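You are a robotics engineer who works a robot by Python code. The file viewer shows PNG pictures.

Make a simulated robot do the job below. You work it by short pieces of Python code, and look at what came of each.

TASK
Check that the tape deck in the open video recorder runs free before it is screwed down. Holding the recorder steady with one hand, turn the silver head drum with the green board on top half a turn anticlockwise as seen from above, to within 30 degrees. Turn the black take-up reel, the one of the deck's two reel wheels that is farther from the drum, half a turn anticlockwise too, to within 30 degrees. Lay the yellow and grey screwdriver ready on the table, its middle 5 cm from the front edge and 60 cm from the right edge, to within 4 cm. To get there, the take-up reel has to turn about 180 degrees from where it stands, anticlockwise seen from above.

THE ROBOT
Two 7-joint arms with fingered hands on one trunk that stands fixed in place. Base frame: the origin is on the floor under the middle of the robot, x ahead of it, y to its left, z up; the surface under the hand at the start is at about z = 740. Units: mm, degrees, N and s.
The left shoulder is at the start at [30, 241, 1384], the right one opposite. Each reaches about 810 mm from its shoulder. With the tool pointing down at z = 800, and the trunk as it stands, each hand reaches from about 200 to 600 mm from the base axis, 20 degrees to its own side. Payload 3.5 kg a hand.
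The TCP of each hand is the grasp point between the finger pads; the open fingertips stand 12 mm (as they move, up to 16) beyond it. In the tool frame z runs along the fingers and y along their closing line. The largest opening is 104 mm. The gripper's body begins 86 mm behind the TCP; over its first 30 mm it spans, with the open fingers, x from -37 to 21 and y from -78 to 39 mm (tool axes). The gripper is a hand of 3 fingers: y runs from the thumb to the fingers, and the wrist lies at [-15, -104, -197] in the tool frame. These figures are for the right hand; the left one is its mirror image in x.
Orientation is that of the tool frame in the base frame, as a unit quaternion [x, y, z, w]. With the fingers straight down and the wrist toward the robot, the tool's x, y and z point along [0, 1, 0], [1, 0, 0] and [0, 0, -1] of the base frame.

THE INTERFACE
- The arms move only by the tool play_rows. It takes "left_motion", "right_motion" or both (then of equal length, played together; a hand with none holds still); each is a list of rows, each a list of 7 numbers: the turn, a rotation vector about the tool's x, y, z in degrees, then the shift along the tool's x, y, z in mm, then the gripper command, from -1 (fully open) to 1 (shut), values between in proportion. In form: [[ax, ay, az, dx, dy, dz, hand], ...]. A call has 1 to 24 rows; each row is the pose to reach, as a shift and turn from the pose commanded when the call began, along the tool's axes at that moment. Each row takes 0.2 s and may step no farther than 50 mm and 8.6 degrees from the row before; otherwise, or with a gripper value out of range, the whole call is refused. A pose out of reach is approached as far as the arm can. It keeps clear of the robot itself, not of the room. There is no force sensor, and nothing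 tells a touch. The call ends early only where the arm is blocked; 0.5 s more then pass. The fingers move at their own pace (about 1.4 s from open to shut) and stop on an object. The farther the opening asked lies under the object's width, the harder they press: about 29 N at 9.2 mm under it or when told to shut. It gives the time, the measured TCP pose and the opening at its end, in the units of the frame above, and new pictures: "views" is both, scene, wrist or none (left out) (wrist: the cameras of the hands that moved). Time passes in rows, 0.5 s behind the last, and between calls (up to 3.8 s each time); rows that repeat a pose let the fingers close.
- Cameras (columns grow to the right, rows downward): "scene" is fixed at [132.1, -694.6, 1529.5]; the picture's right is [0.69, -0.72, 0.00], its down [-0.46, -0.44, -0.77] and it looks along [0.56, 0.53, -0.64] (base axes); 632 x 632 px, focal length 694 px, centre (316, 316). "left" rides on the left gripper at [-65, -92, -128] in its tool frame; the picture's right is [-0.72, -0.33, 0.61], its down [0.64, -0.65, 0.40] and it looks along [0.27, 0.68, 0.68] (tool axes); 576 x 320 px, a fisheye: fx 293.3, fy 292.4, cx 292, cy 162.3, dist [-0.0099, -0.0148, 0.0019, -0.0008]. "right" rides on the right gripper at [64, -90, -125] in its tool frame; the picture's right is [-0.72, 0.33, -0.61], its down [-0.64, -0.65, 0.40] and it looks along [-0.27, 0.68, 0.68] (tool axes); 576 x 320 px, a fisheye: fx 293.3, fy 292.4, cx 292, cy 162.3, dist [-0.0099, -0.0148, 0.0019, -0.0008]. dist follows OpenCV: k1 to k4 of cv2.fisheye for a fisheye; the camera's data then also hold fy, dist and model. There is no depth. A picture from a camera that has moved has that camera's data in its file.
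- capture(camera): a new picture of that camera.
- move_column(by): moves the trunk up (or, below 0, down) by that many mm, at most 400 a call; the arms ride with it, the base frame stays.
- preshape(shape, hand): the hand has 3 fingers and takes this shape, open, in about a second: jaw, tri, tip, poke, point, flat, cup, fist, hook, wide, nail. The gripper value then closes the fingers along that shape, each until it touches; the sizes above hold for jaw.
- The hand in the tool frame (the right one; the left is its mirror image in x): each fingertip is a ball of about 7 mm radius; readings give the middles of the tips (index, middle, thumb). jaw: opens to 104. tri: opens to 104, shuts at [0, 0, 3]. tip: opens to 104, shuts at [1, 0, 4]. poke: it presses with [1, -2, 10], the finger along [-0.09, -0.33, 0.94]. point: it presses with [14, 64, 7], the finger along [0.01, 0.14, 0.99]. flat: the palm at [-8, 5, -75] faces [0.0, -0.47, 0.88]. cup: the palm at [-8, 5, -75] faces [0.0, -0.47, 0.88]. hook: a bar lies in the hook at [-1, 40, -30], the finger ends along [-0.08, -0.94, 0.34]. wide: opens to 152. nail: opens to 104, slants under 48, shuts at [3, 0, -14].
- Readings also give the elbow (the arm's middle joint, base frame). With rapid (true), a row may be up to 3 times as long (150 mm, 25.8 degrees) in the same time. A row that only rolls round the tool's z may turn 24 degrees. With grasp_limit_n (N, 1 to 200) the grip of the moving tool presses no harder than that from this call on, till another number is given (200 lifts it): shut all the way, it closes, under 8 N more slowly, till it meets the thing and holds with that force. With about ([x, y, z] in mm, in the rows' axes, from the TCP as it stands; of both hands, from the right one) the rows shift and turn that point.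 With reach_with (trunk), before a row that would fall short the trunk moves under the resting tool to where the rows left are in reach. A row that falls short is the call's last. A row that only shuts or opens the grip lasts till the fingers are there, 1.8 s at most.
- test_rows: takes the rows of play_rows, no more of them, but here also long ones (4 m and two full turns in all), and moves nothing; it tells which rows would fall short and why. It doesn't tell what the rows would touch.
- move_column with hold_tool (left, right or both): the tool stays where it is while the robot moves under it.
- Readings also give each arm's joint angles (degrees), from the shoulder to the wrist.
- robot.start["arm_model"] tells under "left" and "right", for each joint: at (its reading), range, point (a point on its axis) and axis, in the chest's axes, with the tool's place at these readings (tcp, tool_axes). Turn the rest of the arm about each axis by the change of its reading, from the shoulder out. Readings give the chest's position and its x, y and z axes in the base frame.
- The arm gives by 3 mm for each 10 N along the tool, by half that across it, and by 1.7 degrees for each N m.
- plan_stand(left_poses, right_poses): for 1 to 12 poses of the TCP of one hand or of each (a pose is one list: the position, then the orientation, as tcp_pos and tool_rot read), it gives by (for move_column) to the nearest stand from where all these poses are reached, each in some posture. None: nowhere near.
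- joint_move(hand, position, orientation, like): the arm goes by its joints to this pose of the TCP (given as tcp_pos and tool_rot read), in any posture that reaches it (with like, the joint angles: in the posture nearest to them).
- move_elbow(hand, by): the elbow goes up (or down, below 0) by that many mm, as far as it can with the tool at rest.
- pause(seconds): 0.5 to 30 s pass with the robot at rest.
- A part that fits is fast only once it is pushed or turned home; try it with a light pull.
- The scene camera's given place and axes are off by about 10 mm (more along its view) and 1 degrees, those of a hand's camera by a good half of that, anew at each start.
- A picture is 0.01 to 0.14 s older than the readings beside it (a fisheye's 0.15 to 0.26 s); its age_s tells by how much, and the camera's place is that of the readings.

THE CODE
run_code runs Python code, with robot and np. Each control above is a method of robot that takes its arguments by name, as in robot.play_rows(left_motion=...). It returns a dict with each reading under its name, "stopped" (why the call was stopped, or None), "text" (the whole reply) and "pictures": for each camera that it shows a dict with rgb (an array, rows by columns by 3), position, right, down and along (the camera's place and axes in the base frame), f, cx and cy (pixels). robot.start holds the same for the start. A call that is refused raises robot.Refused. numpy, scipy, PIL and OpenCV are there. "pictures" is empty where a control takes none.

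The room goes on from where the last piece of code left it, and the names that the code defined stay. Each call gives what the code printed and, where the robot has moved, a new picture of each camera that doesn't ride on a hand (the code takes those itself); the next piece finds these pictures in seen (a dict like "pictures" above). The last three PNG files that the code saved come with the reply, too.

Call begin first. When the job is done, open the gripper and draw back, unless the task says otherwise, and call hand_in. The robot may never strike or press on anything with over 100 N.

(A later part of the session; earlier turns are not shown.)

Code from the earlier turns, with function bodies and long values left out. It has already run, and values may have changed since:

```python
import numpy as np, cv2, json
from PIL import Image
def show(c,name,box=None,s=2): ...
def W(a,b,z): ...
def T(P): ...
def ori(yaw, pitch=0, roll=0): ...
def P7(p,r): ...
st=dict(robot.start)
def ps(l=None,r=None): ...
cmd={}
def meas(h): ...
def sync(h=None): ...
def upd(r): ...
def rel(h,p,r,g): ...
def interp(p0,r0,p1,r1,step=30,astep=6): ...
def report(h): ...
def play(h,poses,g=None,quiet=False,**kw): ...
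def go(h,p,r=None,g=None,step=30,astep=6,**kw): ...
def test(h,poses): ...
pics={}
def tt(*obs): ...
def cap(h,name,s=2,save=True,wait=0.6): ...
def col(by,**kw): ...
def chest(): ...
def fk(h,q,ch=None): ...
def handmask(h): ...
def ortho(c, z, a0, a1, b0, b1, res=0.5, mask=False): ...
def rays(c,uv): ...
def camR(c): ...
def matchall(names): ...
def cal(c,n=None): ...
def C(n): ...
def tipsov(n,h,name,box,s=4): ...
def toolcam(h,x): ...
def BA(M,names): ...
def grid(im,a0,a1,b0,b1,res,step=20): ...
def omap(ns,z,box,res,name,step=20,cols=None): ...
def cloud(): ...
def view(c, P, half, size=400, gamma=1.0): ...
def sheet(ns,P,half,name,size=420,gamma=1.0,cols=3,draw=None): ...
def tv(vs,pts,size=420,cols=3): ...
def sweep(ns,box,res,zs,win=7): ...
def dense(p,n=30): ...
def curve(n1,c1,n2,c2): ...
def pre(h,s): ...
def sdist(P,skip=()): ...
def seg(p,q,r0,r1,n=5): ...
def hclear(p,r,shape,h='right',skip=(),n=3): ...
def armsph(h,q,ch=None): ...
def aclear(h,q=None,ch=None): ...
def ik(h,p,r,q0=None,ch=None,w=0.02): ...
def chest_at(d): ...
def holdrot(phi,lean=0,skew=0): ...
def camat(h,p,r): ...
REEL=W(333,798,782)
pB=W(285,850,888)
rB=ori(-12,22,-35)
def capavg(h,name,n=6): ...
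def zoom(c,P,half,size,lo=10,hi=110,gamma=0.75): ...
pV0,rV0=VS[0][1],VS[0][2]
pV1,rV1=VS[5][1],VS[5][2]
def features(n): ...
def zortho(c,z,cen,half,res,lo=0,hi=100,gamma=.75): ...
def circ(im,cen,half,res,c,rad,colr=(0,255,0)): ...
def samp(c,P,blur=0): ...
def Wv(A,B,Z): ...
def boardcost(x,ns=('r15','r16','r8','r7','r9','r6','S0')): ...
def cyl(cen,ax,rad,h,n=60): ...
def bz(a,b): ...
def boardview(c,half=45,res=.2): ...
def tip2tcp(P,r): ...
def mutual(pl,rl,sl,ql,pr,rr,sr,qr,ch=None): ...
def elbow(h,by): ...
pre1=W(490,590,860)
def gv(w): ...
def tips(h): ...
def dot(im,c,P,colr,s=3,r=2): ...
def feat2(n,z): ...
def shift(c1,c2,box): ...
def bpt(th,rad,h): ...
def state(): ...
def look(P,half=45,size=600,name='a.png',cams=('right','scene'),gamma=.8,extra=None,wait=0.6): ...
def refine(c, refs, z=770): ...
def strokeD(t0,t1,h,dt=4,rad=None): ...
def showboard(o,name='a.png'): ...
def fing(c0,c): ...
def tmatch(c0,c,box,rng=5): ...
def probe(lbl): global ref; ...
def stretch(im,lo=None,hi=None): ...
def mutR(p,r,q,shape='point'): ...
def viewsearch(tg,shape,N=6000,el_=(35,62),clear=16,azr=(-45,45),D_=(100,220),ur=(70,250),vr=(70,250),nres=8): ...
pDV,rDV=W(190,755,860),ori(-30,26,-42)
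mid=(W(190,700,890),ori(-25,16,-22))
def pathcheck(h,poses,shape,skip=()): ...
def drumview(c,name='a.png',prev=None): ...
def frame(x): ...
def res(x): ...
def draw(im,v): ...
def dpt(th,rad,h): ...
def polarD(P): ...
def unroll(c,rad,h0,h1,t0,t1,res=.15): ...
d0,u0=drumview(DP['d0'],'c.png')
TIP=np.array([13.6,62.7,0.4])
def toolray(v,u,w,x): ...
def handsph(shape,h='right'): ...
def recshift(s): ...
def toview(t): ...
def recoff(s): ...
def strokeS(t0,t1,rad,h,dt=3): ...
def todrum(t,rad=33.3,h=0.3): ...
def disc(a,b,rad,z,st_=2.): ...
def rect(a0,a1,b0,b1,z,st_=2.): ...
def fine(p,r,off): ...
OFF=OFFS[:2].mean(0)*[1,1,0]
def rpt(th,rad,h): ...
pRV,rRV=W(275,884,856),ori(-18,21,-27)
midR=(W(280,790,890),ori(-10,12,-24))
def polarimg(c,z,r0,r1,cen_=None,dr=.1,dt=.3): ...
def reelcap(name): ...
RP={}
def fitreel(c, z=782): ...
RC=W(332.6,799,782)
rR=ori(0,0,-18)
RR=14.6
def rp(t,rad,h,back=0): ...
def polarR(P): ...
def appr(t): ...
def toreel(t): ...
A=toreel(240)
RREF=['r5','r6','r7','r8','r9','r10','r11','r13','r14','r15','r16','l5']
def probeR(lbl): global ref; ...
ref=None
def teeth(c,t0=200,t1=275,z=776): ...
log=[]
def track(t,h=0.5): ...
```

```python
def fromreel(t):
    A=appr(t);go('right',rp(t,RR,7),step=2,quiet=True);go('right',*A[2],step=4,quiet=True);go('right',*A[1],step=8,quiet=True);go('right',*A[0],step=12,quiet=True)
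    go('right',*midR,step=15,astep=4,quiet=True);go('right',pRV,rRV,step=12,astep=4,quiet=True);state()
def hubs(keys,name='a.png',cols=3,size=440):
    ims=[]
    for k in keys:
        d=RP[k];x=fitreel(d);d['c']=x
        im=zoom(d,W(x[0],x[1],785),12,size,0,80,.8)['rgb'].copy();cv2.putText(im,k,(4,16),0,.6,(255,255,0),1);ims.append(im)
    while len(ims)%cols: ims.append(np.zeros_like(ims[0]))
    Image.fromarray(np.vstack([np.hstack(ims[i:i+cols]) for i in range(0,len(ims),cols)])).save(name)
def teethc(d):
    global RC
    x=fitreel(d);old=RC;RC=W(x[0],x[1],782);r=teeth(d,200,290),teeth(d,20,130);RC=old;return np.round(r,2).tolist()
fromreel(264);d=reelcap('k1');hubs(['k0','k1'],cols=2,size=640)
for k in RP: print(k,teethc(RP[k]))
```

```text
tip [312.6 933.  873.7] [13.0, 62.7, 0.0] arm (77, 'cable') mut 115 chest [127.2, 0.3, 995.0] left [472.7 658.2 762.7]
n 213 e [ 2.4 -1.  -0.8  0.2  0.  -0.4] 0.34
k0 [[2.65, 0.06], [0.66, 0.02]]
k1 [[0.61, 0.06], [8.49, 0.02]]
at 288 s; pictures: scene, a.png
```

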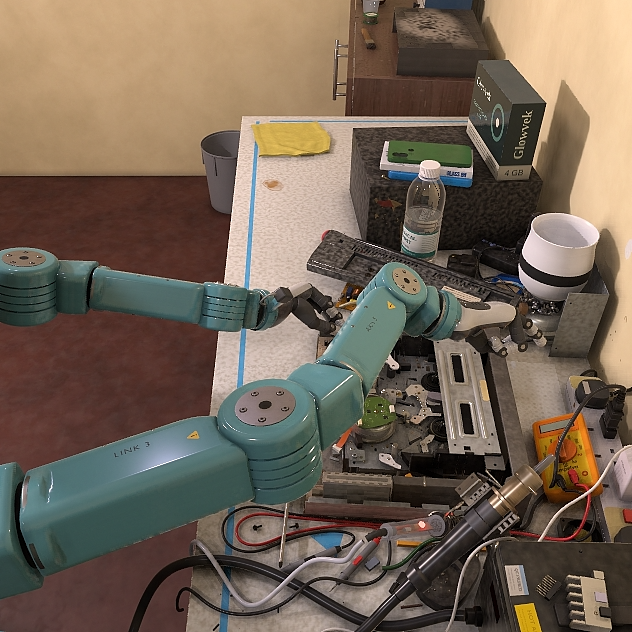

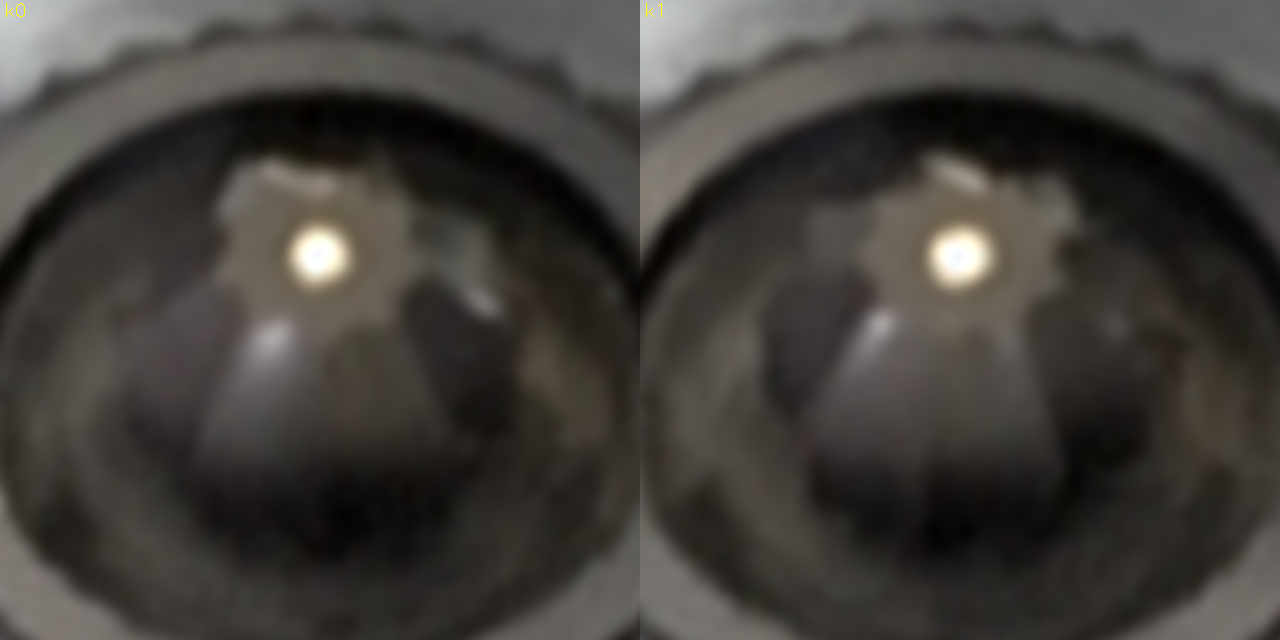

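```python
def coneimg(d,dt=.3):
    x=fitreel(d);Tt,S=np.meshgrid(np.radians(np.arange(0,360,dt)),np.linspace(-.5,1.5,130))
    Rr=np.where(S<0,3.7+S*4,np.where(S<1,3.7+S*3.8,7.5));Z=np.where(S<0,789.5,np.where(S<1,789.5-S*6,783.5-(S-1)*8))
    return samp(d,Wv(x[0]-Rr*np.cos(Tt),x[1]+Rr*np.sin(Tt),Z))
def cones(ds,name='a.png'):
    rows=[]
    for k,d in ds:
        im=stretch(coneimg(d),5,60).copy()
        for t in range(0,360,10):
            cv2.line(im,(int(t/.3),0),(int(t/.3),5),(255,255,0),1)
            if t%30==0: cv2.putText(im,str(t),(int(t/.3)-10,18),0,.45,(255,255,0),1)
        cv2.putText(im,k,(4,120),0,.6,(0,255,255),1);rows.append(im)
    Image.fromarray(np.vstack(rows)).save(name)
cones([('r11',C('r11')),('r12',C('r12')),('r13',C('r13')),('k0',RP['k0']),('k1',RP['k1'])])
```

```text
at 288 s; pictures: a.png
```

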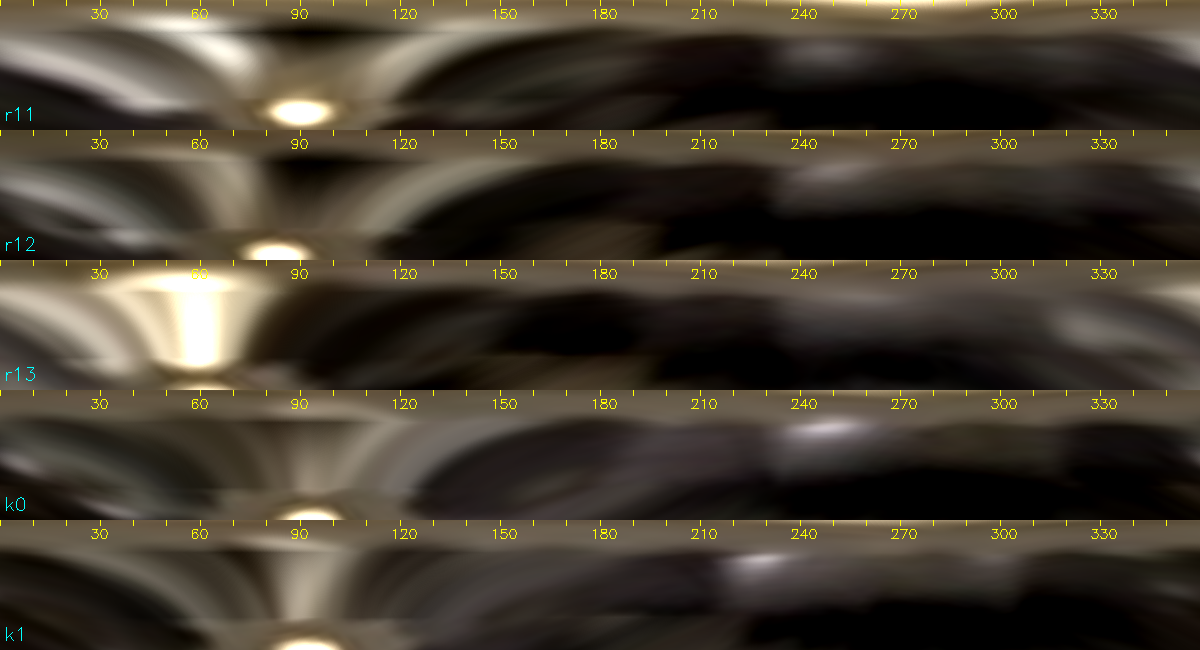

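```python
def reelstroke(t0,t1,h=0.5):
    global ref
    A=toreel(t0);go('right',*A[2],step=4,quiet=True);go('right',rp(t0,RR,5),step=2.5,quiet=True);ref=None;d=probeR('above')
    if fine(*d['tool'],0)[0][0]<3: print('too near');return False
    go('right',rp(t0,RR,h),step=1.2,quiet=True);probeR('down')
    n=int(np.ceil(abs(t1-t0)/3));play('right',[(rp(t,RR,h),rR) for t in np.linspace(t0,t1,n+1)[1:]],quiet=True);probeR('end')
    go('right',rp(t1,RR,5),step=1.5,quiet=True);probeR('up');fromreel(t1);return True
if reelstroke(244,290):
    reelcap('k2');cones([(k,RP[k]) for k in RP],'b.png');hubs(list(RP),size=420)
    for k in RP: print(k,teethc(RP[k]))
```

```text
above read [234.9  14.9   6.3] vis [238.2  14.3   6.6] [13.  62.7  0. ] kn [0. 0. 1.] n 206 [(6.9, 'plate'), (14.1, 'arm')]
down read [240.7  13.5   2.3] vis [237.6  15.1   2.1] [13.  62.7  0. ] kn [0. 0. 1.] n 158 [(9.2, 'plate'), (12.3, 'arm')]
end read [295.2  15.    4. ] vis [290.7  14.    2.9] [12.4 60.8 -0.5] kn [0.1 0.  0.8] n 191 [(8.4, 'plate'), (9.1, 'drum')]
up read [287.3  13.1   5.8] vis [289.8  15.3   6.4] [12.3 61.8  0.4] kn [-1.   2.5  0.9] n 213 [(8.1, 'plate'), (11.4, 'drum')]
  tip [313.4 931.7 874.4] [14.1, 63.5, -0.4] arm (75, 'cable') mut 114 chest [127.0, -0.2, 996.3] left [472.5 658.3 762.7]
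n 224 e [ 1.9  0.6  0.2  0.1 -0.1 -0.2] 0.28
k0 [[2.65, 0.06], [0.66, 0.02]]
k1 [[0.61, 0.06], [8.49, 0.02]]
k2 [[2.6, 0.06], [0.42, 0.02]]
at 316 s; pictures: scene, b.png, a.png
```

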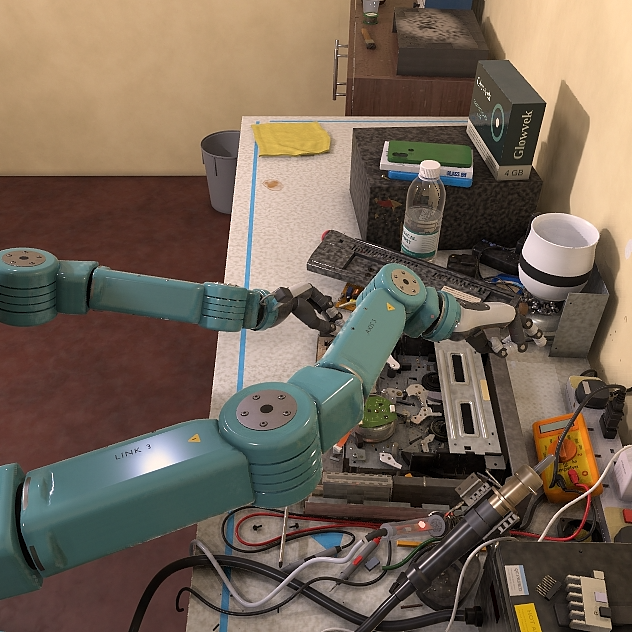

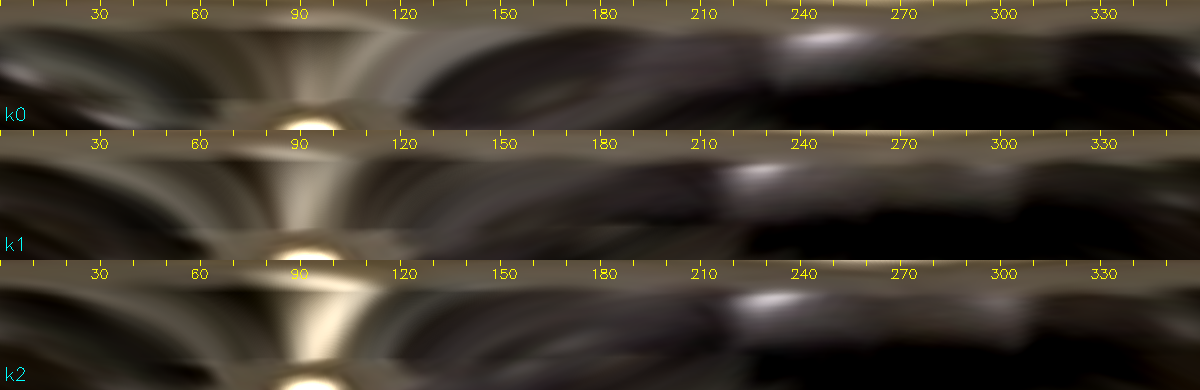

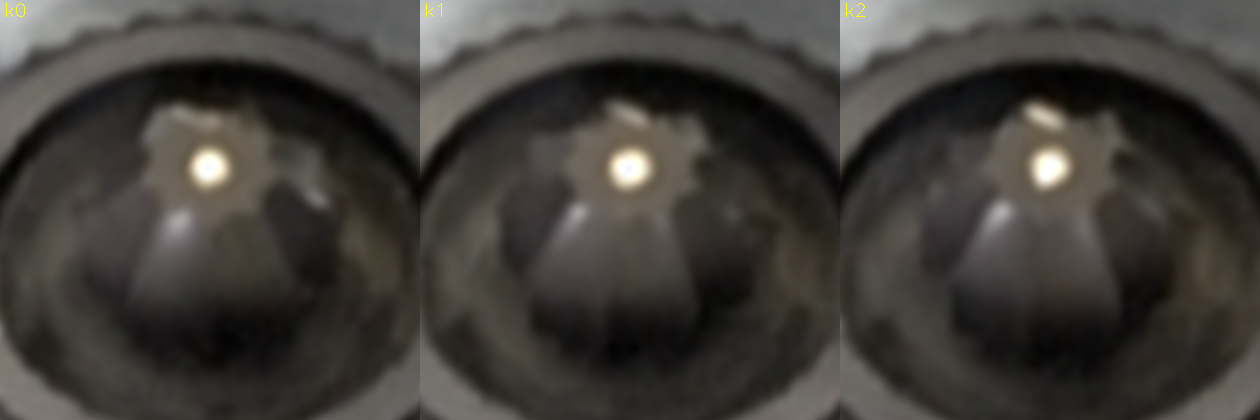

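```python
def side(c,t0=195,t1=285,rad=21,dt=.15):
    Tt,Z=np.meshgrid(np.radians(np.arange(t0,t1,dt)),np.arange(779,769,-.15));a0,b0=T(RC)[:2]
    return samp(c,Wv(a0-rad*np.cos(Tt),b0+rad*np.sin(Tt),Z))
ims=[np.sqrt(np.clip((side(l[3])-5)/70,0,1))*255 for l in log]
Image.fromarray(np.vstack(ims).astype(np.uint8)).save('a.png')
def teeth2(c,t0=205,t1=282):
    g=np.log(side(c,t0,t1,dt=.5).mean(2)+10);Tt=np.radians(np.arange(t0,t1,.5))[None]
    g=g-cv2.GaussianBlur(g,(0,0),sigmaX=10,sigmaY=.1);w=np.hanning(g.shape[1]);F=(g*w*np.exp(1j*36*Tt)).sum(1)/w.sum();return F
for l in log:
    F=teeth2(l[3]);print(l[0],round(l[1][0],1),[(round(np.degrees(np.angle(F[i:i+10].mean()))/36%10,1),round(abs(F[i:i+10].mean())*1000)) for i in(10,20,30,40,50)])
# texture: remove the mean look, correlate the rest
def rings(d):
    x=fitreel(d);cc_=W(x[0],x[1],782);return [polarimg(d,z,r0,r1,cc_,dr=.25,dt=1) for z,r0,r1 in((782,13.9,15.6),(777,17.2,19.8),(778.5,8.5,12))]
rg={k:rings(RP[k]) for k in RP}
out=[]
for j in range(3):
    m=np.mean([rg[k][j]/rg[k][j].mean() for k in rg],0)
    for k in rg:
        a=rg[k][j]/rg[k][j].mean();a=cv2.GaussianBlur(a-m,(0,0),1.2);out.append(cv2.resize(np.clip(128+a*1500,0,255).astype(np.uint8),None,fx=3.4,fy=4));out.append(np.zeros((3,out[-1].shape[1],3),np.uint8))
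Image.fromarray(np.vstack(out)).save('b.png')
```

```text
240 238.4 [(np.float64(0.9), 13), (np.float64(9.9), 24), (np.float64(8.8), 35), (np.float64(7.6), 11), (np.float64(7.8), 6)]
243 237.5 [(np.float64(7.4), 9), (np.float64(7.4), 12), (np.float64(8.1), 11), (np.float64(7.8), 4), (np.float64(7.3), 3)]
246 242.2 [(np.float64(5.2), 6), (np.float64(2.4), 23), (np.float64(1.9), 10), (np.float64(2.5), 1), (np.float64(7.5), 3)]
249 245.0 [(np.float64(7.6), 9), (np.float64(5.5), 14), (np.float64(3.5), 9), (np.float64(0.5), 5), (np.float64(6.7), 5)]
252 248.7 [(np.float64(3.3), 17), (np.float64(3.4), 45), (np.float64(1.8), 50), (np.float64(0.0), 15), (np.float64(7.3), 7)]
255 249.7 [(np.float64(4.7), 21), (np.float64(3.8), 33), (np.float64(2.3), 17), (np.float64(9.7), 4), (np.float64(6.6), 4)]
258 253.2 [(np.float64(8.8), 10), (np.float64(9.0), 30), (np.float64(7.6), 43), (np.float64(5.6), 17), (np.float64(3.9), 3)]
261 258.1 [(np.float64(5.1), 13), (np.float64(5.0), 35), (np.float64(3.6), 36), (np.float64(1.8), 8), (np.float64(7.8), 4)]
264 257.9 [(np.float64(6.2), 15), (np.float64(4.3), 20), (np.float64(2.9), 6), (np.float64(5.3), 3), (np.float64(6.3), 2)]
at 316 s; pictures: a.png, b.png
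```

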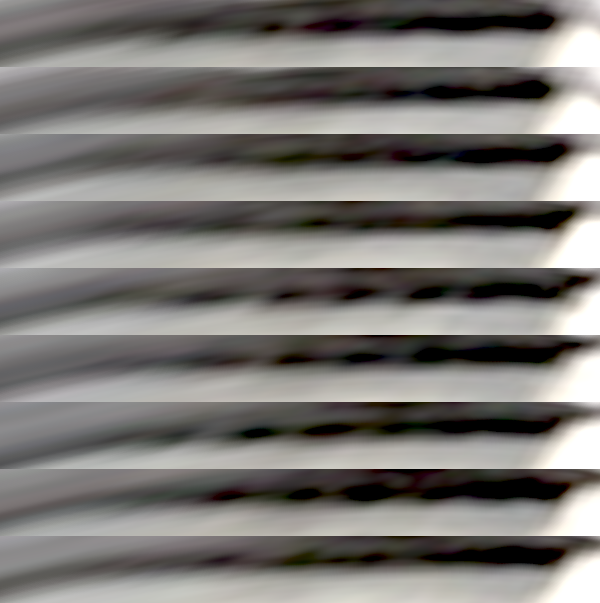

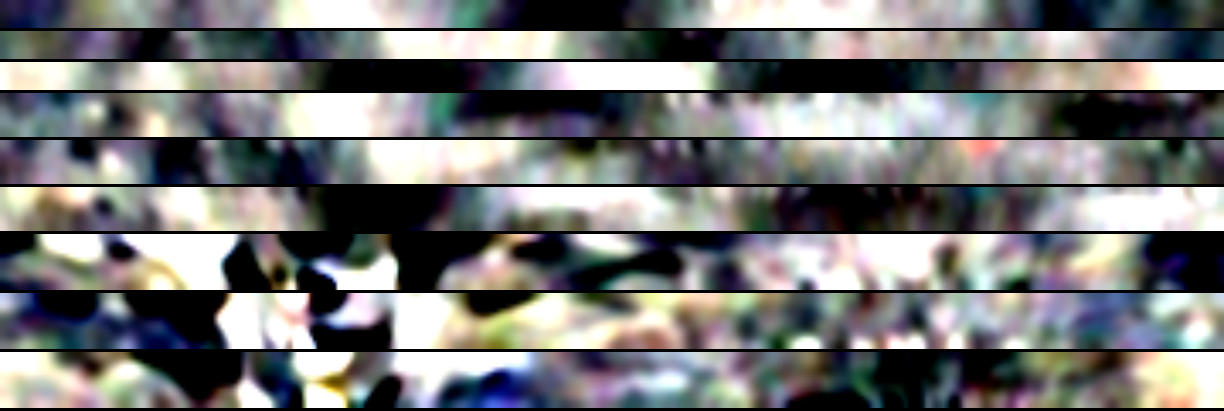

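```python
def plot(curves,name,w=1200,h=260,lab=None):
    ims=[]
    for cs in curves:
        im=np.full((h,w,3),255,np.uint8);lo=min(c.min() for c in cs);hi=max(c.max() for c in cs)
        for t in range(0,360,30): cv2.line(im,(int(t*w/360),0),(int(t*w/360),h),(220,220,220),1);cv2.putText(im,str(t),(int(t*w/360),12),0,.4,(0,0,0),1)
        for i,c in enumerate(cs):
            colr=[(255,0,0),(0,160,0),(0,0,255),(200,120,0),(160,0,160),(0,170,170),(0,0,0),(128,128,128)][i%8]
            cv2.polylines(im,[np.c_[np.linspace(0,w,len(c)),h-5-(c-lo)/(hi-lo)*(h-20)].astype(np.int32)],False,colr,1,cv2.LINE_AA)
        cv2.putText(im,'%.2f..%.2f'%(lo,hi),(4,h-6),0,.45,(0,0,0),1);ims.append(im)
    Image.fromarray(np.vstack(ims)).save(name)
plot([[rg[k][j].mean((0,2)) for k in rg] for j in range(3)],'a.png')
ims=[]
for k,d in list(RP.items())+[('r11',C('r11')),('r12',C('r12')),('r13',C('r13'))]:
    x=fitreel(d);im=zortho(d,789.5,x[:2],7,14/400,10,80,1)[:400,:400].copy();cv2.putText(im,k,(4,16),0,.6,(255,255,0),1);ims.append(im)
Image.fromarray(np.vstack([np.hstack(ims[:3]),np.hstack(ims[3:])])).save('b.png')
Image.fromarray(np.hstack([zortho(RP[k],782,fitreel(RP[k])[:2],24,48/420,10,70,1)[:420,:420] for k in RP])).save('c.png')
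```

```text
at 316 s; pictures: a.png, b.png, c.png
```

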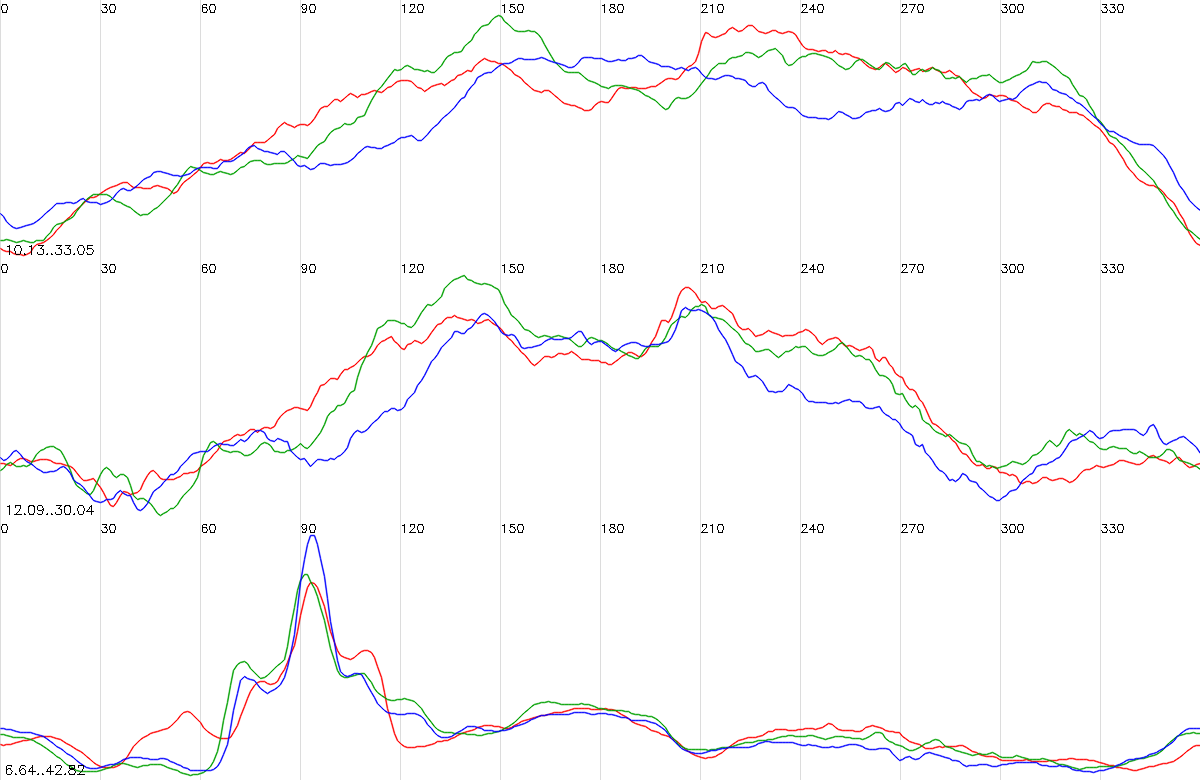

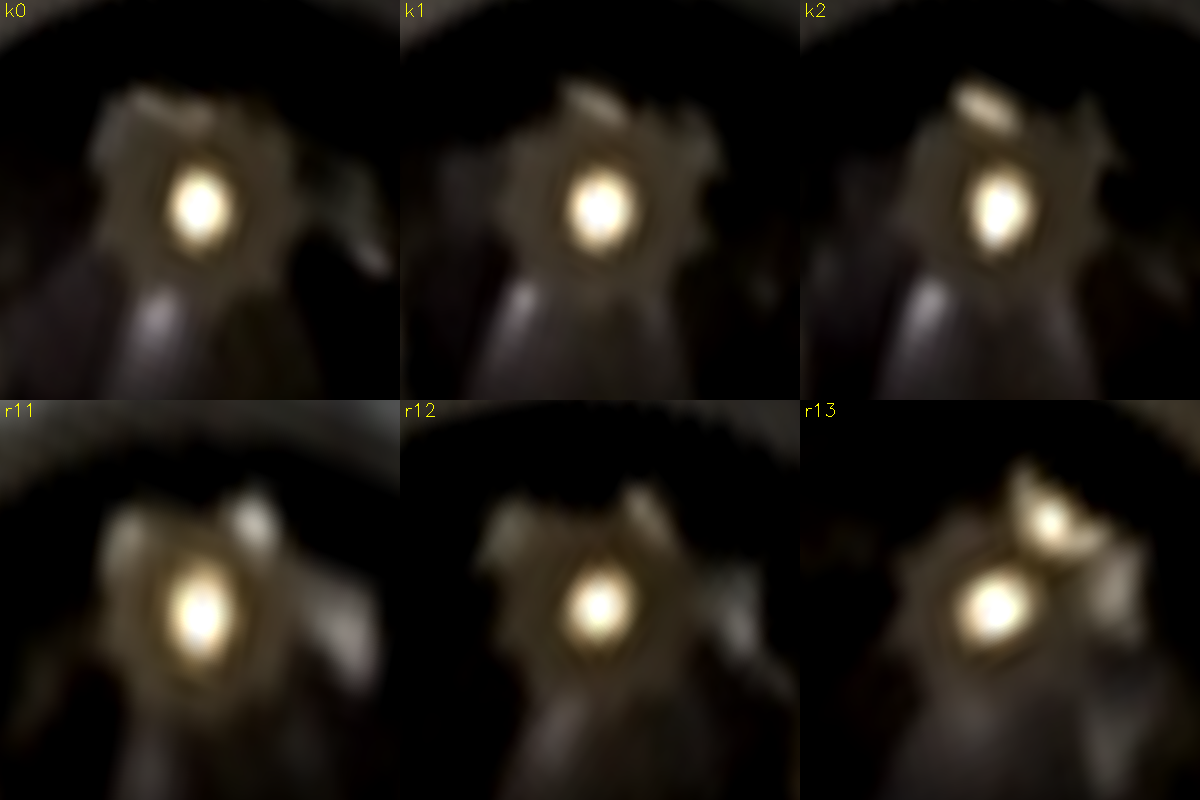

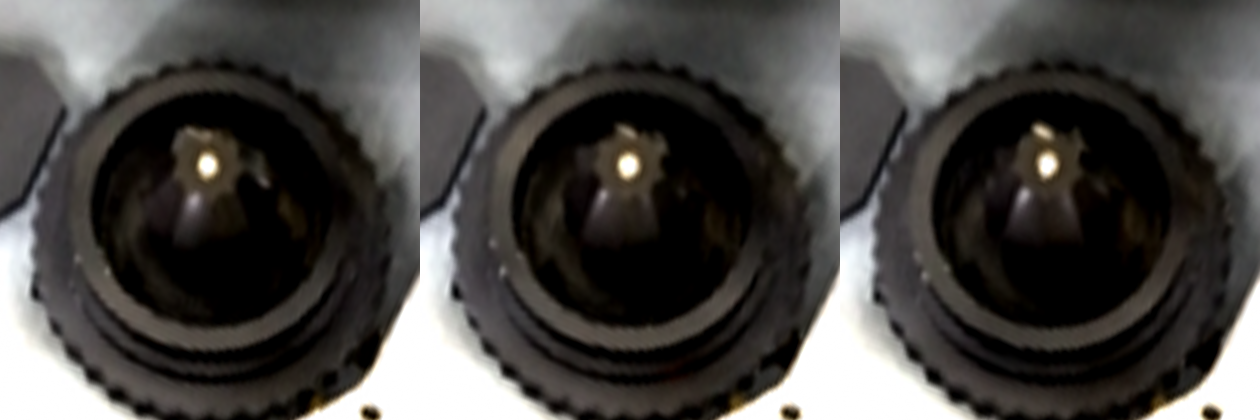

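```python
def texfit(keys,phis,order=10):
    th=np.radians(np.arange(360));tot=0;n=np.arange(1,order+1)
    B=lambda t:np.c_[np.cos(np.outer(t,n)),np.sin(np.outer(t,n))]
    for j in(0,1):
        Y=np.array([np.log(rg[k][j].mean((0,2))) for k in keys]);Y-=Y.mean(1,keepdims=True)
        A=np.array([B(th-np.radians(p)) for p in phis]);Y=Y-Y.mean(0);A=A-A.mean(0)
        A=A.reshape(-1,2*order);y=Y.ravel();lam=np.tile(n,2)*1.0
        w=np.linalg.solve(A.T@A+np.diag(lam**2*.3),A.T@y);tot+=((y-A@w)**2).sum()+.3*((lam*w)**2).sum()
    return tot
for p1 in(-12,28,68):
    print(p1,[(p1+dp,round(texfit(['k0','k1','k2'],[0,p1,p1+dp]),3)) for dp in(-38,2,42,82,122)])
print([(p,round(texfit(['k0','k1','k2'],[0,28,p]),2)) for p in range(30,120,5)])
```

```text
-12 [(-50, np.float64(4.082)), (-10, np.float64(6.09)), (30, np.float64(4.82)), (70, np.float64(4.577)), (110, np.float64(4.448))]
28 [(-10, np.float64(5.175)), (30, np.float64(4.994)), (70, np.float64(1.527)), (110, np.float64(2.851)), (150, np.float64(3.296))]
68 [(30, np.float64(8.55)), (70, np.float64(5.253)), (110, np.float64(3.212)), (150, np.float64(4.701)), (190, np.float64(6.709))]
[(30, np.float64(4.99)), (35, np.float64(4.0)), (40, np.float64(3.21)), (45, np.float64(2.63)), (50, np.float64(2.21)), (55, np.float64(1.91)), (60, np.float64(1.71)), (65, np.float64(1.58)), (70, np.float64(1.53)), (75, np.float64(1.53)), (80, np.float64(1.62)), (85, np.float64(1.79)), (90, np.float64(2.03)), (95, np.float64(2.29)), (100, np.float64(2.54)), (105, np.float64(2.73)), (110, np.float64(2.85)), (115, np.float64(2.93))]
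at 316 s; pictures: none, as the robot has not moved
```

```python
PH={'k0':0,'k1':27.9,'k2':69.9}
def readreel(k):
    rg[k]=rings(RP[k]);tp=teethc(RP[k]);t0=teethc(RP['k0']);ph=np.angle(np.exp(2j*np.pi*(tp[0][0]-t0[0][0])/10)+np.exp(2j*np.pi*(tp[1][0]-t0[1][0])/10))/2/np.pi*10%10
    ks=[x for x in PH if x!=k];sc=sorted((round(float(texfit(ks+[k],[PH[x] for x in ks]+[p])),2),round(float(p),1)) for p in ph+np.arange(0,360,10));print(k,'teeth phase %.1f'%ph,sc[:6]);return sc
if reelstroke(239,294):
    reelcap('k3');sc=readreel('k3');cones([(k,RP[k]) for k in RP],'b.png');plot([[rg[k][j].mean((0,2)) for k in rg] for j in range(2)],'a.png')
```

```text
above read [237.8  13.5   6.9] vis [238.2  13.9   6.2] [14.1 63.5 -0.4] kn [0. 0. 1.] n 213 [(6.6, 'plate'), (14.4, 'arm')]
down read [239.2  13.8   3.7] vis [238.   14.6   2. ] [14.1 63.5 -0.4] kn [0. 0. 1.] n 167 [(8.9, 'plate'), (12.6, 'arm')]
end read [296.   15.2   2.5] vis [293.8  14.8   2.1] [12.9 62.  -0.2] kn [ 0.8 -0.4  0.8] n 172 [(8.4, 'drum'), (9.1, 'plate')]
up read [297.5  13.6   6.6] vis [294.2  15.1   6.1] [13.  63.   0.1] kn [-1.1  0.9  0.9] n 215 [(7.5, 'plate'), (11.1, 'drum')]
  tip [314.4 934.  874.2] [14.4, 63.7, 0.1] arm (75, 'cable') mut 115 chest [128.3, 0.2, 993.9] left [472.4 658.4 762.8]
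n 212 e [ 2.9  1.1  0.7  0.3  0.1 -0.3] 0.27
k3 teeth phase 4.5 [(2.66, 174.5), (2.8, 164.5), (3.34, 184.5), (3.5, 154.5), (4.37, 144.5), (4.62, 194.5)]
at 344 s; pictures: scene, b.png, a.png
```

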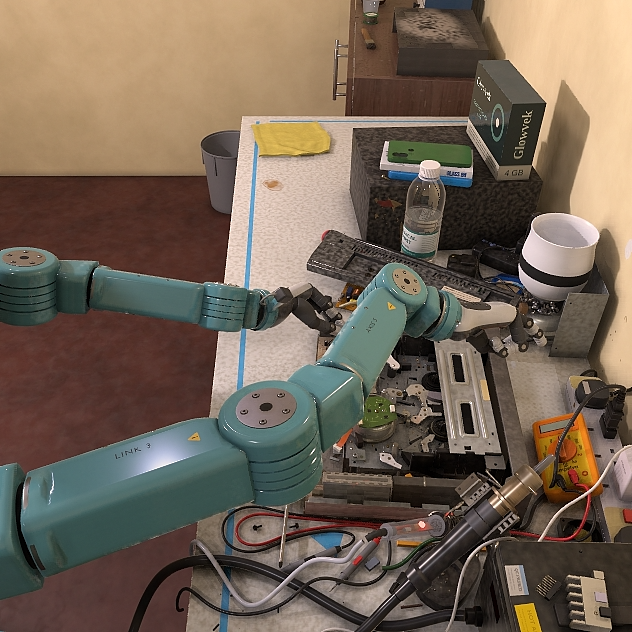

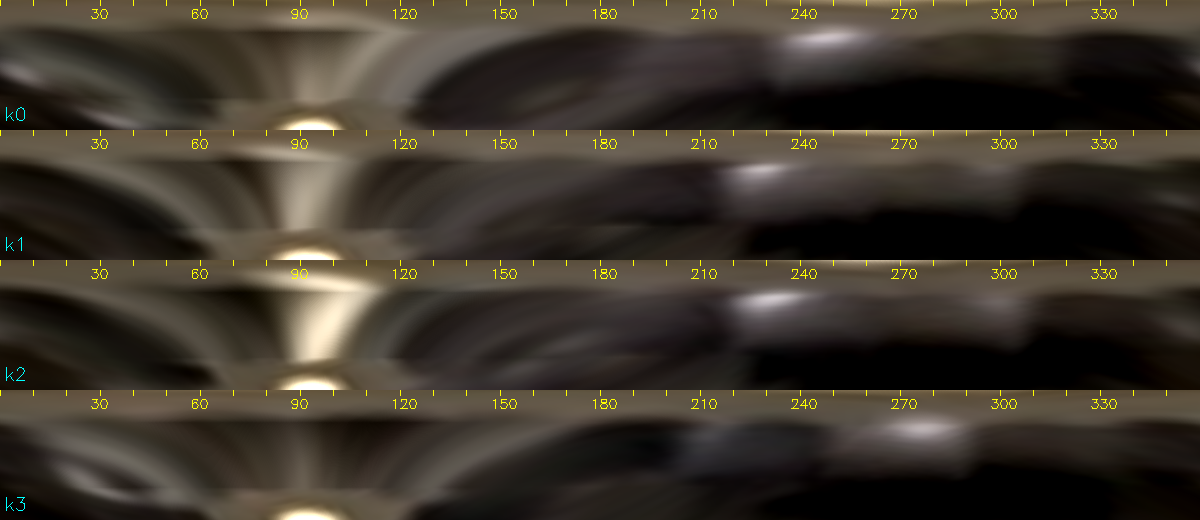

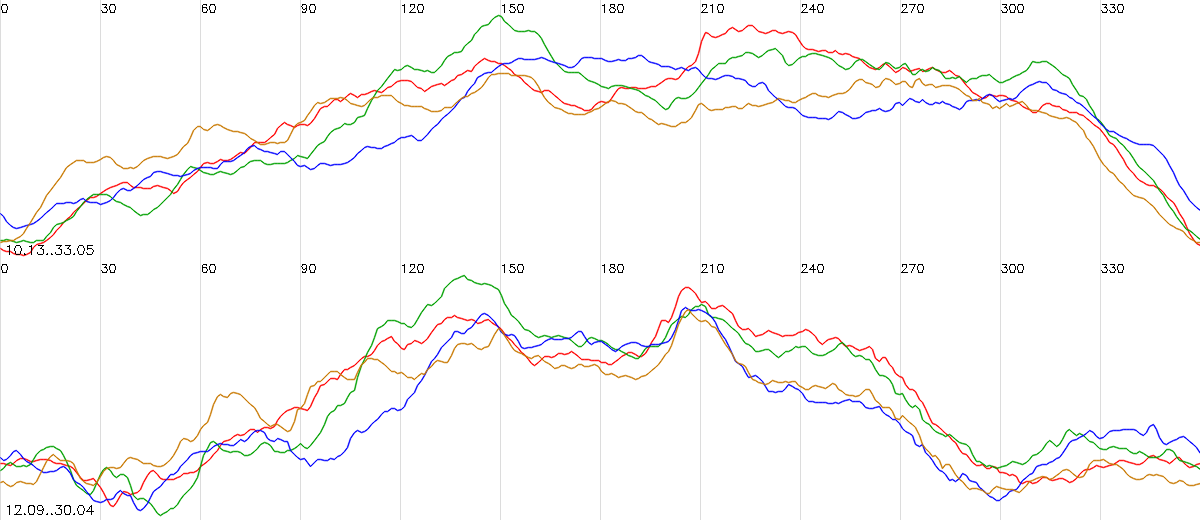

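```python
ks=['k0','k1','k2','k3'];out=[]
for p1 in(-12.1,27.9,67.9):
  for p2 in 29.9+40*np.arange(9):
    for p3 in 14.5+40*np.arange(9):
        out.append((round(float(texfit(ks,[0,p1,p2,p3])),2),p1,round(float(p2),1),round(float(p3),1)))
out.sort();print(out[:12]);print([o_ for o_ in out if o_[1:]==(27.9,69.9,134.5)])
def texshow(keys,phis,order=14):
    th=np.radians(np.arange(360));n=np.arange(1,order+1);B=lambda t:np.c_[np.cos(np.outer(t,n)),np.sin(np.outer(t,n))];res=[]
    for j in(0,1):
        Y=np.array([np.log(rg[k][j].mean((0,2))) for k in keys]);Y-=Y.mean(1,keepdims=True)
        A=np.array([B(th-np.radians(p)) for p in phis]);Yc=Y-Y.mean(0);Ac=(A-A.mean(0)).reshape(-1,2*order);lam=np.tile(n,2)*1.
        w=np.linalg.solve(Ac.T@Ac+np.diag(lam**2*.3),Ac.T@Yc.ravel());L=(Y-A@w).mean(0)
        res.append([np.roll(y-L,-int(round(p))) for y,p in zip(Y,phis)])
    return res
plot(texshow(ks,[0,27.9,69.9,174.5])+texshow(ks,[0,27.9,69.9,134.5]),'a.png',h=240)
```

```text
[(2.66, 27.9, 69.9, 174.5), (4.43, 27.9, 109.9, 174.5), (5.18, 27.9, 69.9, 134.5), (5.67, 67.9, 109.9, 174.5), (5.77, 27.9, 229.9, 174.5), (6.12, 67.9, 109.9, 214.5), (6.22, 27.9, 69.9, 294.5), (6.33, 27.9, 229.9, 334.5), (6.36, 27.9, 69.9, 334.5), (6.39, 27.9, 309.9, 174.5), (6.43, -12.1, 29.9, 134.5), (6.48, 27.9, 149.9, 174.5)]
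[(5.18, 27.9, 69.9, 134.5)]
at 344 s; pictures: a.png
```

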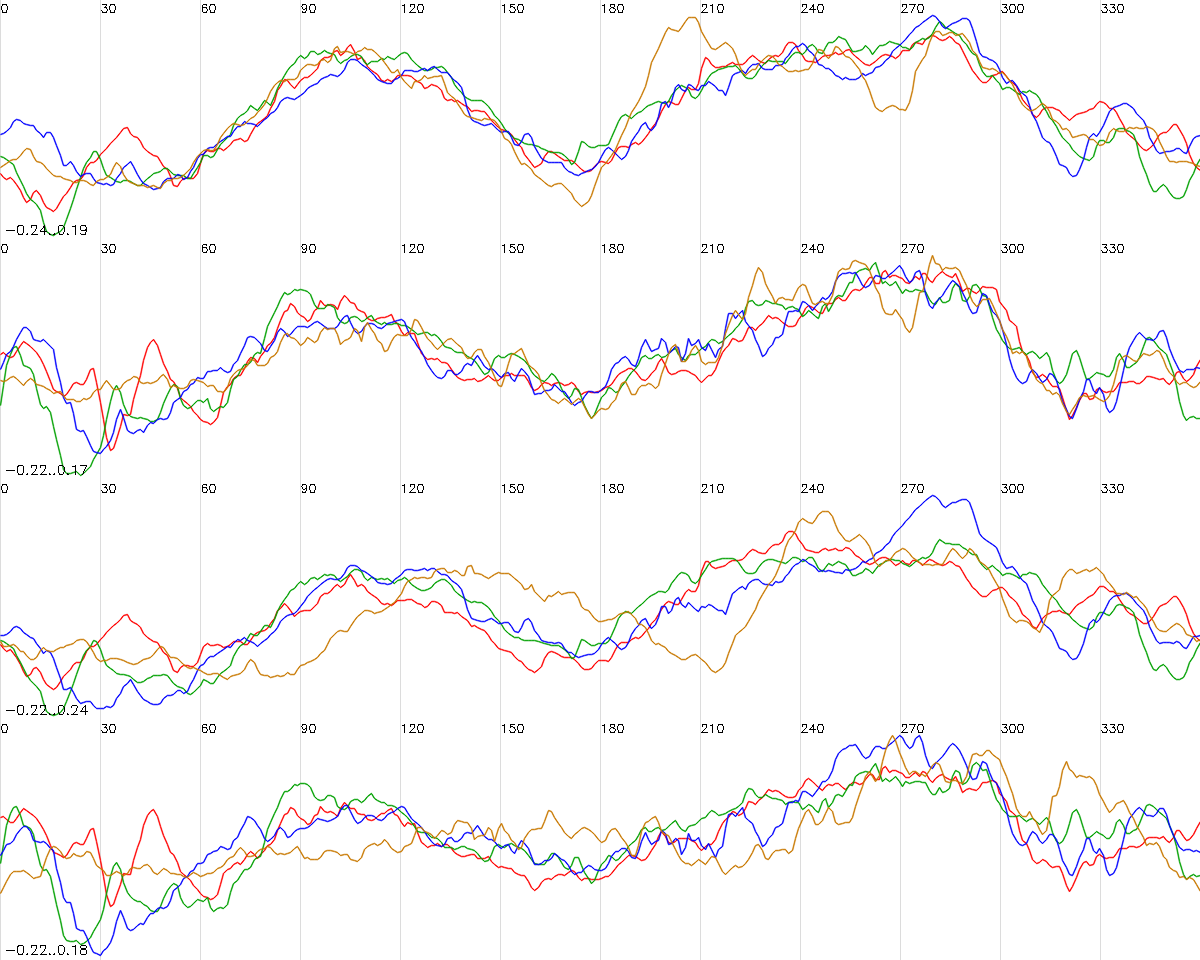

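```python
def rings2(d):
    x=fitreel(d);cc_=W(x[0],x[1],782);return [np.log(polarimg(d,z,r0,r1,cc_,dr=.25,dt=1).mean(2)+3) for z,r0,r1 in((782,14.0,15.5),(777,17.4,19.8),(778.5,9,12))]
r2g={k:rings2(RP[k]) for k in ks}
from scipy.ndimage import gaussian_filter1d as gf
def band(a,lo,hi): return gf(a,lo,axis=1,mode='wrap')-gf(a,hi,axis=1,mode='wrap')
curves=[]
for lo,hi in((1.5,6),(3,12),(6,30)):
    cs=[]
    for other in('k0','k1','k2'):
        tot=0
        for j in range(3):
            m=np.mean([r2g[k][j] for k in ks],0);a=band(r2g[other][j]-m,lo,hi);b=band(r2g['k3'][j]-m,lo,hi)
            mask=np.ones(360);
            if j>0: mask[20:160]=0
            if j==1: mask[290:345]=0
            a=a*mask;b=b*mask;a/=np.sqrt((a**2).sum());b/=np.sqrt((b**2).sum())
            tot=tot+np.array([(np.roll(a,s_,axis=1)*b).sum() for s_ in range(360)])
        tot[:8]=0;tot[-8:]=0
        cs.append(np.roll(tot,int(round(PH[other]))))
    curves.append(cs+[np.sum(cs,0)*0]);curves[-1][-1]=np.sum(cs,0);print(lo,hi,'peak',np.argmax(curves[-1][-1]),[int(np.argmax(c)) for c in cs])
plot(curves,'a.png')
path=interp(*cmd['right'],pV0,rV0)+interp(pV0,rV0,pV1,rV1)+interp(pV1,rV1,pB,rB);pathcheck('right',path,'point')
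```

```text
1.5 6 peak 19 [8, 19, 81]
3 12 peak 177 [343, 178, 176]
6 30 peak 173 [171, 177, 170]
hand (41, 'panel') arm (69, 'cable') mut 75 ikerr 0.0 [ 119.5   33.5 -102.9   64.9   32.3  -71.8   51.7]
at 344 s; pictures: a.png
```

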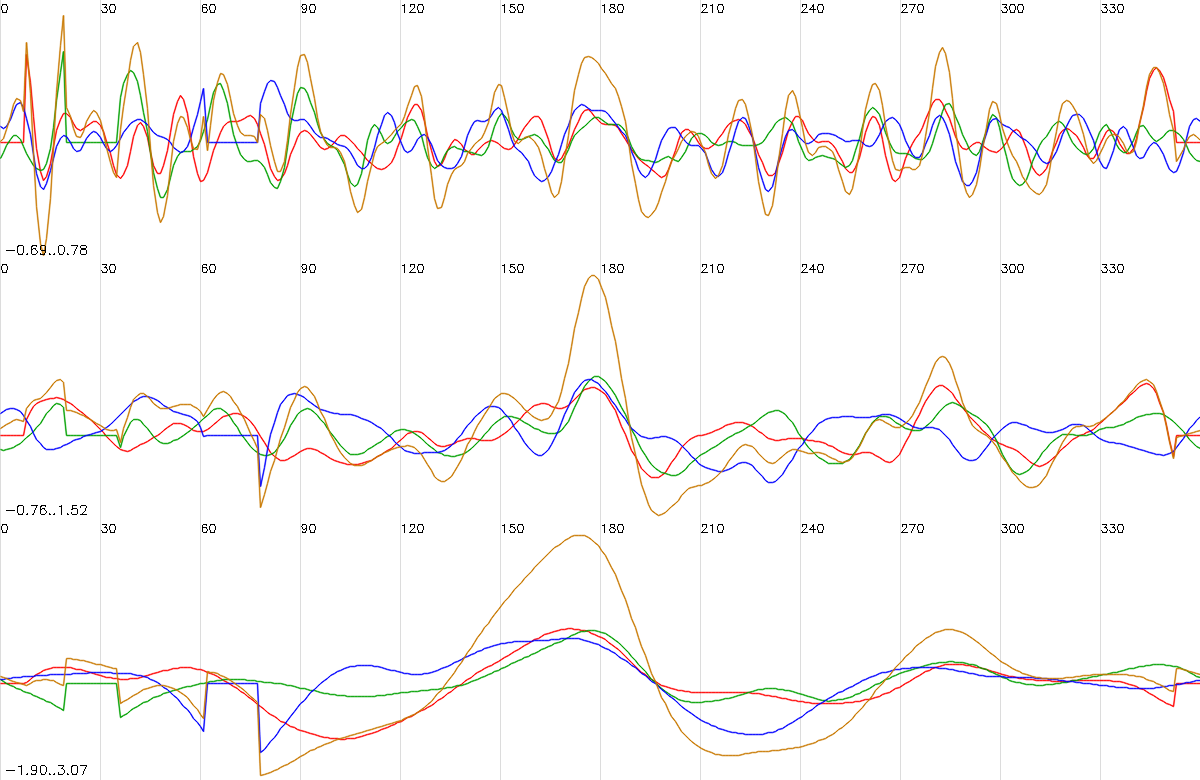

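```python
PH['k3']=174.5
go('right',pB+OFF,rB,step=10,astep=4,quiet=True);state();dB=reelcap('kB');RP.pop('kB')
tx=[np.mean(c,0) for c in texshow(ks,[PH[k] for k in ks])]
ra,rb=rings(C('r11')),rings(dB);sc=np.zeros(360)
for j in(0,1):
    y=np.log(rb[j].mean((0,2))+2)-np.log(ra[j].mean((0,2))+2);y=band(y[None],3,50)[0];t_=band(tx[j][None],3,50)[0]
    sc+=np.array([np.corrcoef(y,np.roll(t_,p)-t_)[0,1] if p else 0 for p in range(360)])/2
print('best',sc.argmax(),[(p,round(sc[p],2)) for p in(94,134,174,214,254)],'teeth',teethc(C('r11')),teethc(dB))
go('right',W(215,770,890),ori(-20,18,-30),step=12,astep=4,quiet=True);go('right',pDV,rDV,step=12,astep=4,quiet=True);state()
c=capavg('right','tmp',4);del pics['tmp'];d4,u4=drumview(c,'a.png',u0)
s_=cap('scene','tmp',save=False,wait=0);del pics['tmp'];OFFS=recoff(s_)
```

```text
tip [325.1 895.2 906.7] [14.4, 63.7, 0.1] arm (88, 'cable') mut 80 chest [128.2, -0.1, 992.8] left [472.3 658.4 763. ]
n 496 e [ 2.1  0.3  0.8  0.4 -0.2 -0.3] 0.22
best 183 [(94, np.float64(0.2)), (134, np.float64(-0.02)), (174, np.float64(0.54)), (214, np.float64(0.23)), (254, np.float64(0.09))] teeth [[3.33, 0.07], [0.58, 0.01]] [[7.33, 0.06], [5.43, 0.01]]
  tip [216.6 811.1 879.8] [14.4, 63.7, 0.1] arm (80, 'cable') mut 63 chest [126.7, 0.4, 996.3] left [472.8 658.  762.8]
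n 135 e [ 1.2  0.4  0.5  0.1 -0.1 -0.4]
recorder shift (a,b) [[-1.4, -0.6], [-1.3, 0.2], [-1.5, 0.4]]
at 355 s; pictures: scene, a.png
```

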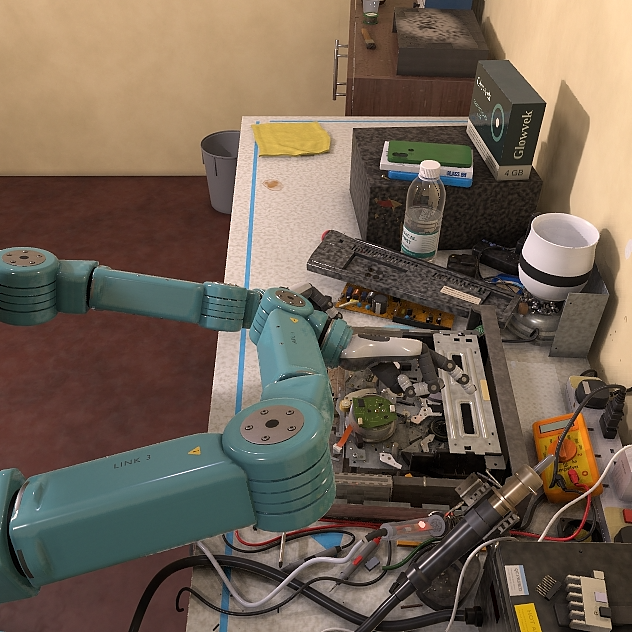

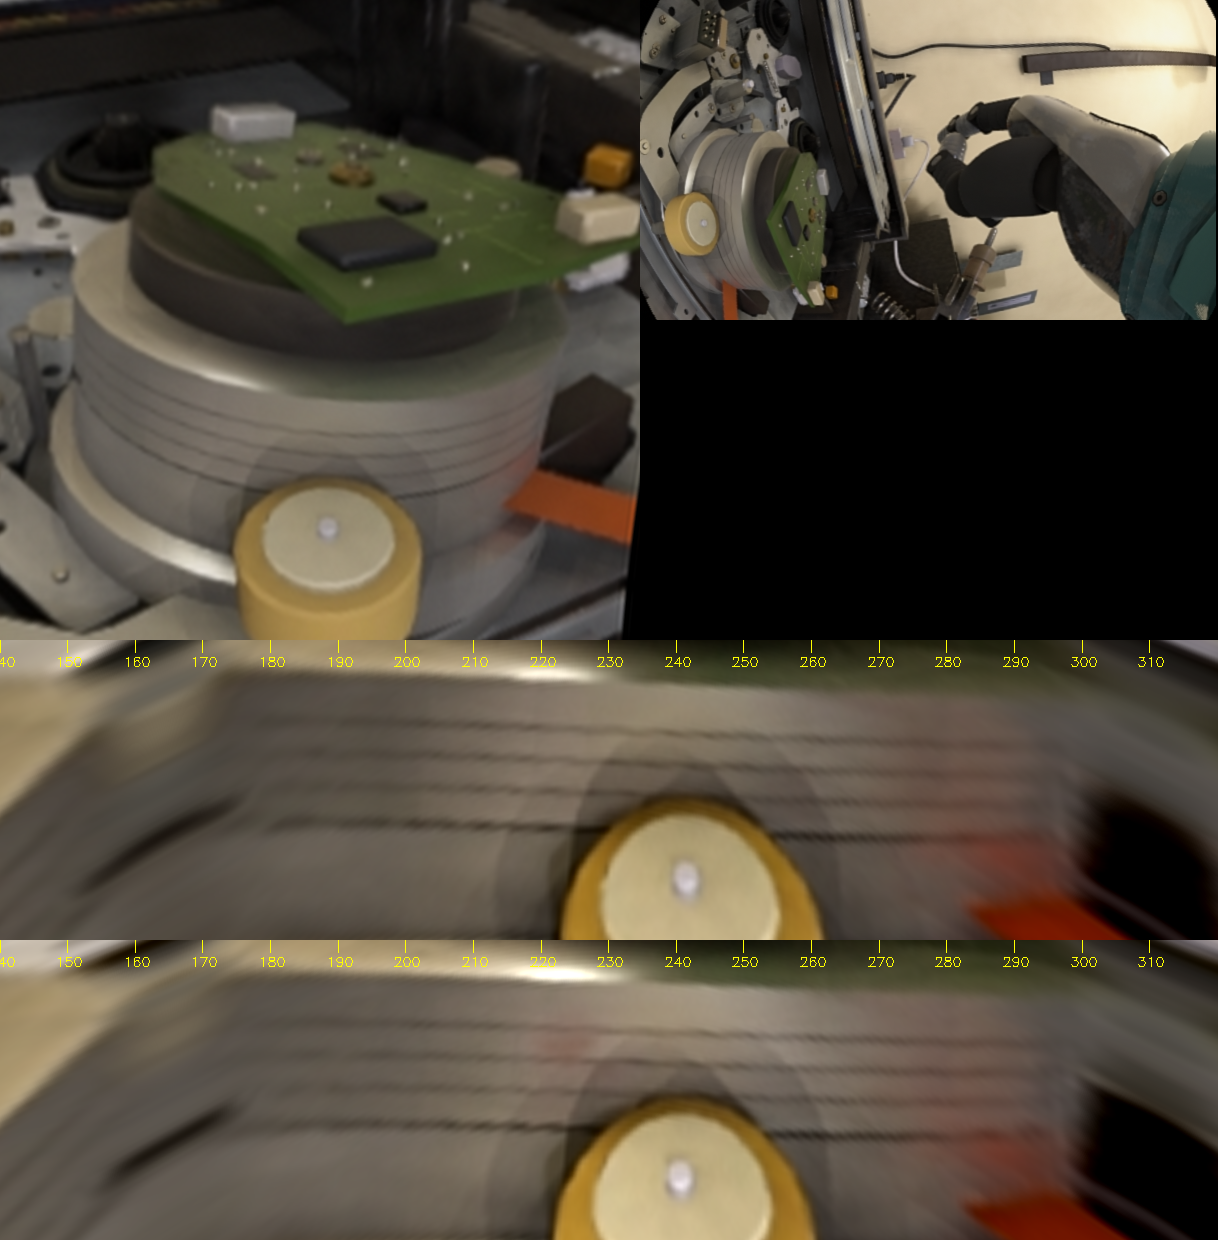

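```python
go('right',*mid,step=15,astep=4,quiet=True);go('right',W(190,640,900),ori(-22,8),step=15,astep=4,quiet=True);state()
p,r=cmd['left']
play('left',[(p,r)]*5,g=[gv(6),gv(12),gv(20),gv(28),gv(28)]);print(st['left_fingertips'],T(tips('left')))
go('left',p+[0,0,45],step=6)
s_=cap('scene','tmp',save=False);del pics['tmp'];OFFS=recoff(s_)
go('left',pre1,step=15,quiet=True)
path=interp(*cmd['left'],W(620,400,930),ori(-10,15));pathcheck('left',path,30)
go('left',W(620,400,930),ori(-10,15),step=20,astep=5)
```

```text
tip [228.3 691.9 909.7] [14.4, 63.7, 0.1] arm (120, 'cable') mut 161 chest [127.1, -0.5, 994.0] left [472.7 658.1 762.7]
left T [472.3 658.3 762.8] err(T) [ 0.8  0.3 -3.2] aerr 0.5 open 27.6 q [ 96.2 -14.8 -86.9  34.9  22.3 -42.8 131.6] elbowT [395.  201.9 917.3]
[[-5.1, 20.8, 4.4], [10.8, 21.1, 3.6], [0.4, -22.3, 3.4]] [[491.7 668.4 764.2]
 [493.8 658.1 752.2]
 [450.  656.8 760.3]]
left T [472.5 658.9 808.8] err(T) [ 1.   0.9 -2.2] aerr 0.5 open 27.6 q [100.  -12.3 -83.6  41.3  25.1 -48.6 128.2] elbowT [411.1 199.  936.9]
recorder shift (a,b) [[-1.5, -0.8], [-1.3, 0.1], [-1.4, 0.3]]
hand (90, 'base') arm (194, 'table') mut 999 ikerr 0.0 [124.5  38.4 -89.7  92.3  62.4 -62.3  51.8]
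left T [619.6 401.1 927.9] err(T) [-0.4  1.1 -2.1] aerr 0.6 open 27.6 q [125.   38.1 -91.1  92.3  62.4 -61.9  52.9] elbowT [ 563.8   -8.6 1049.7]
at 369 s; pictures: scene
```

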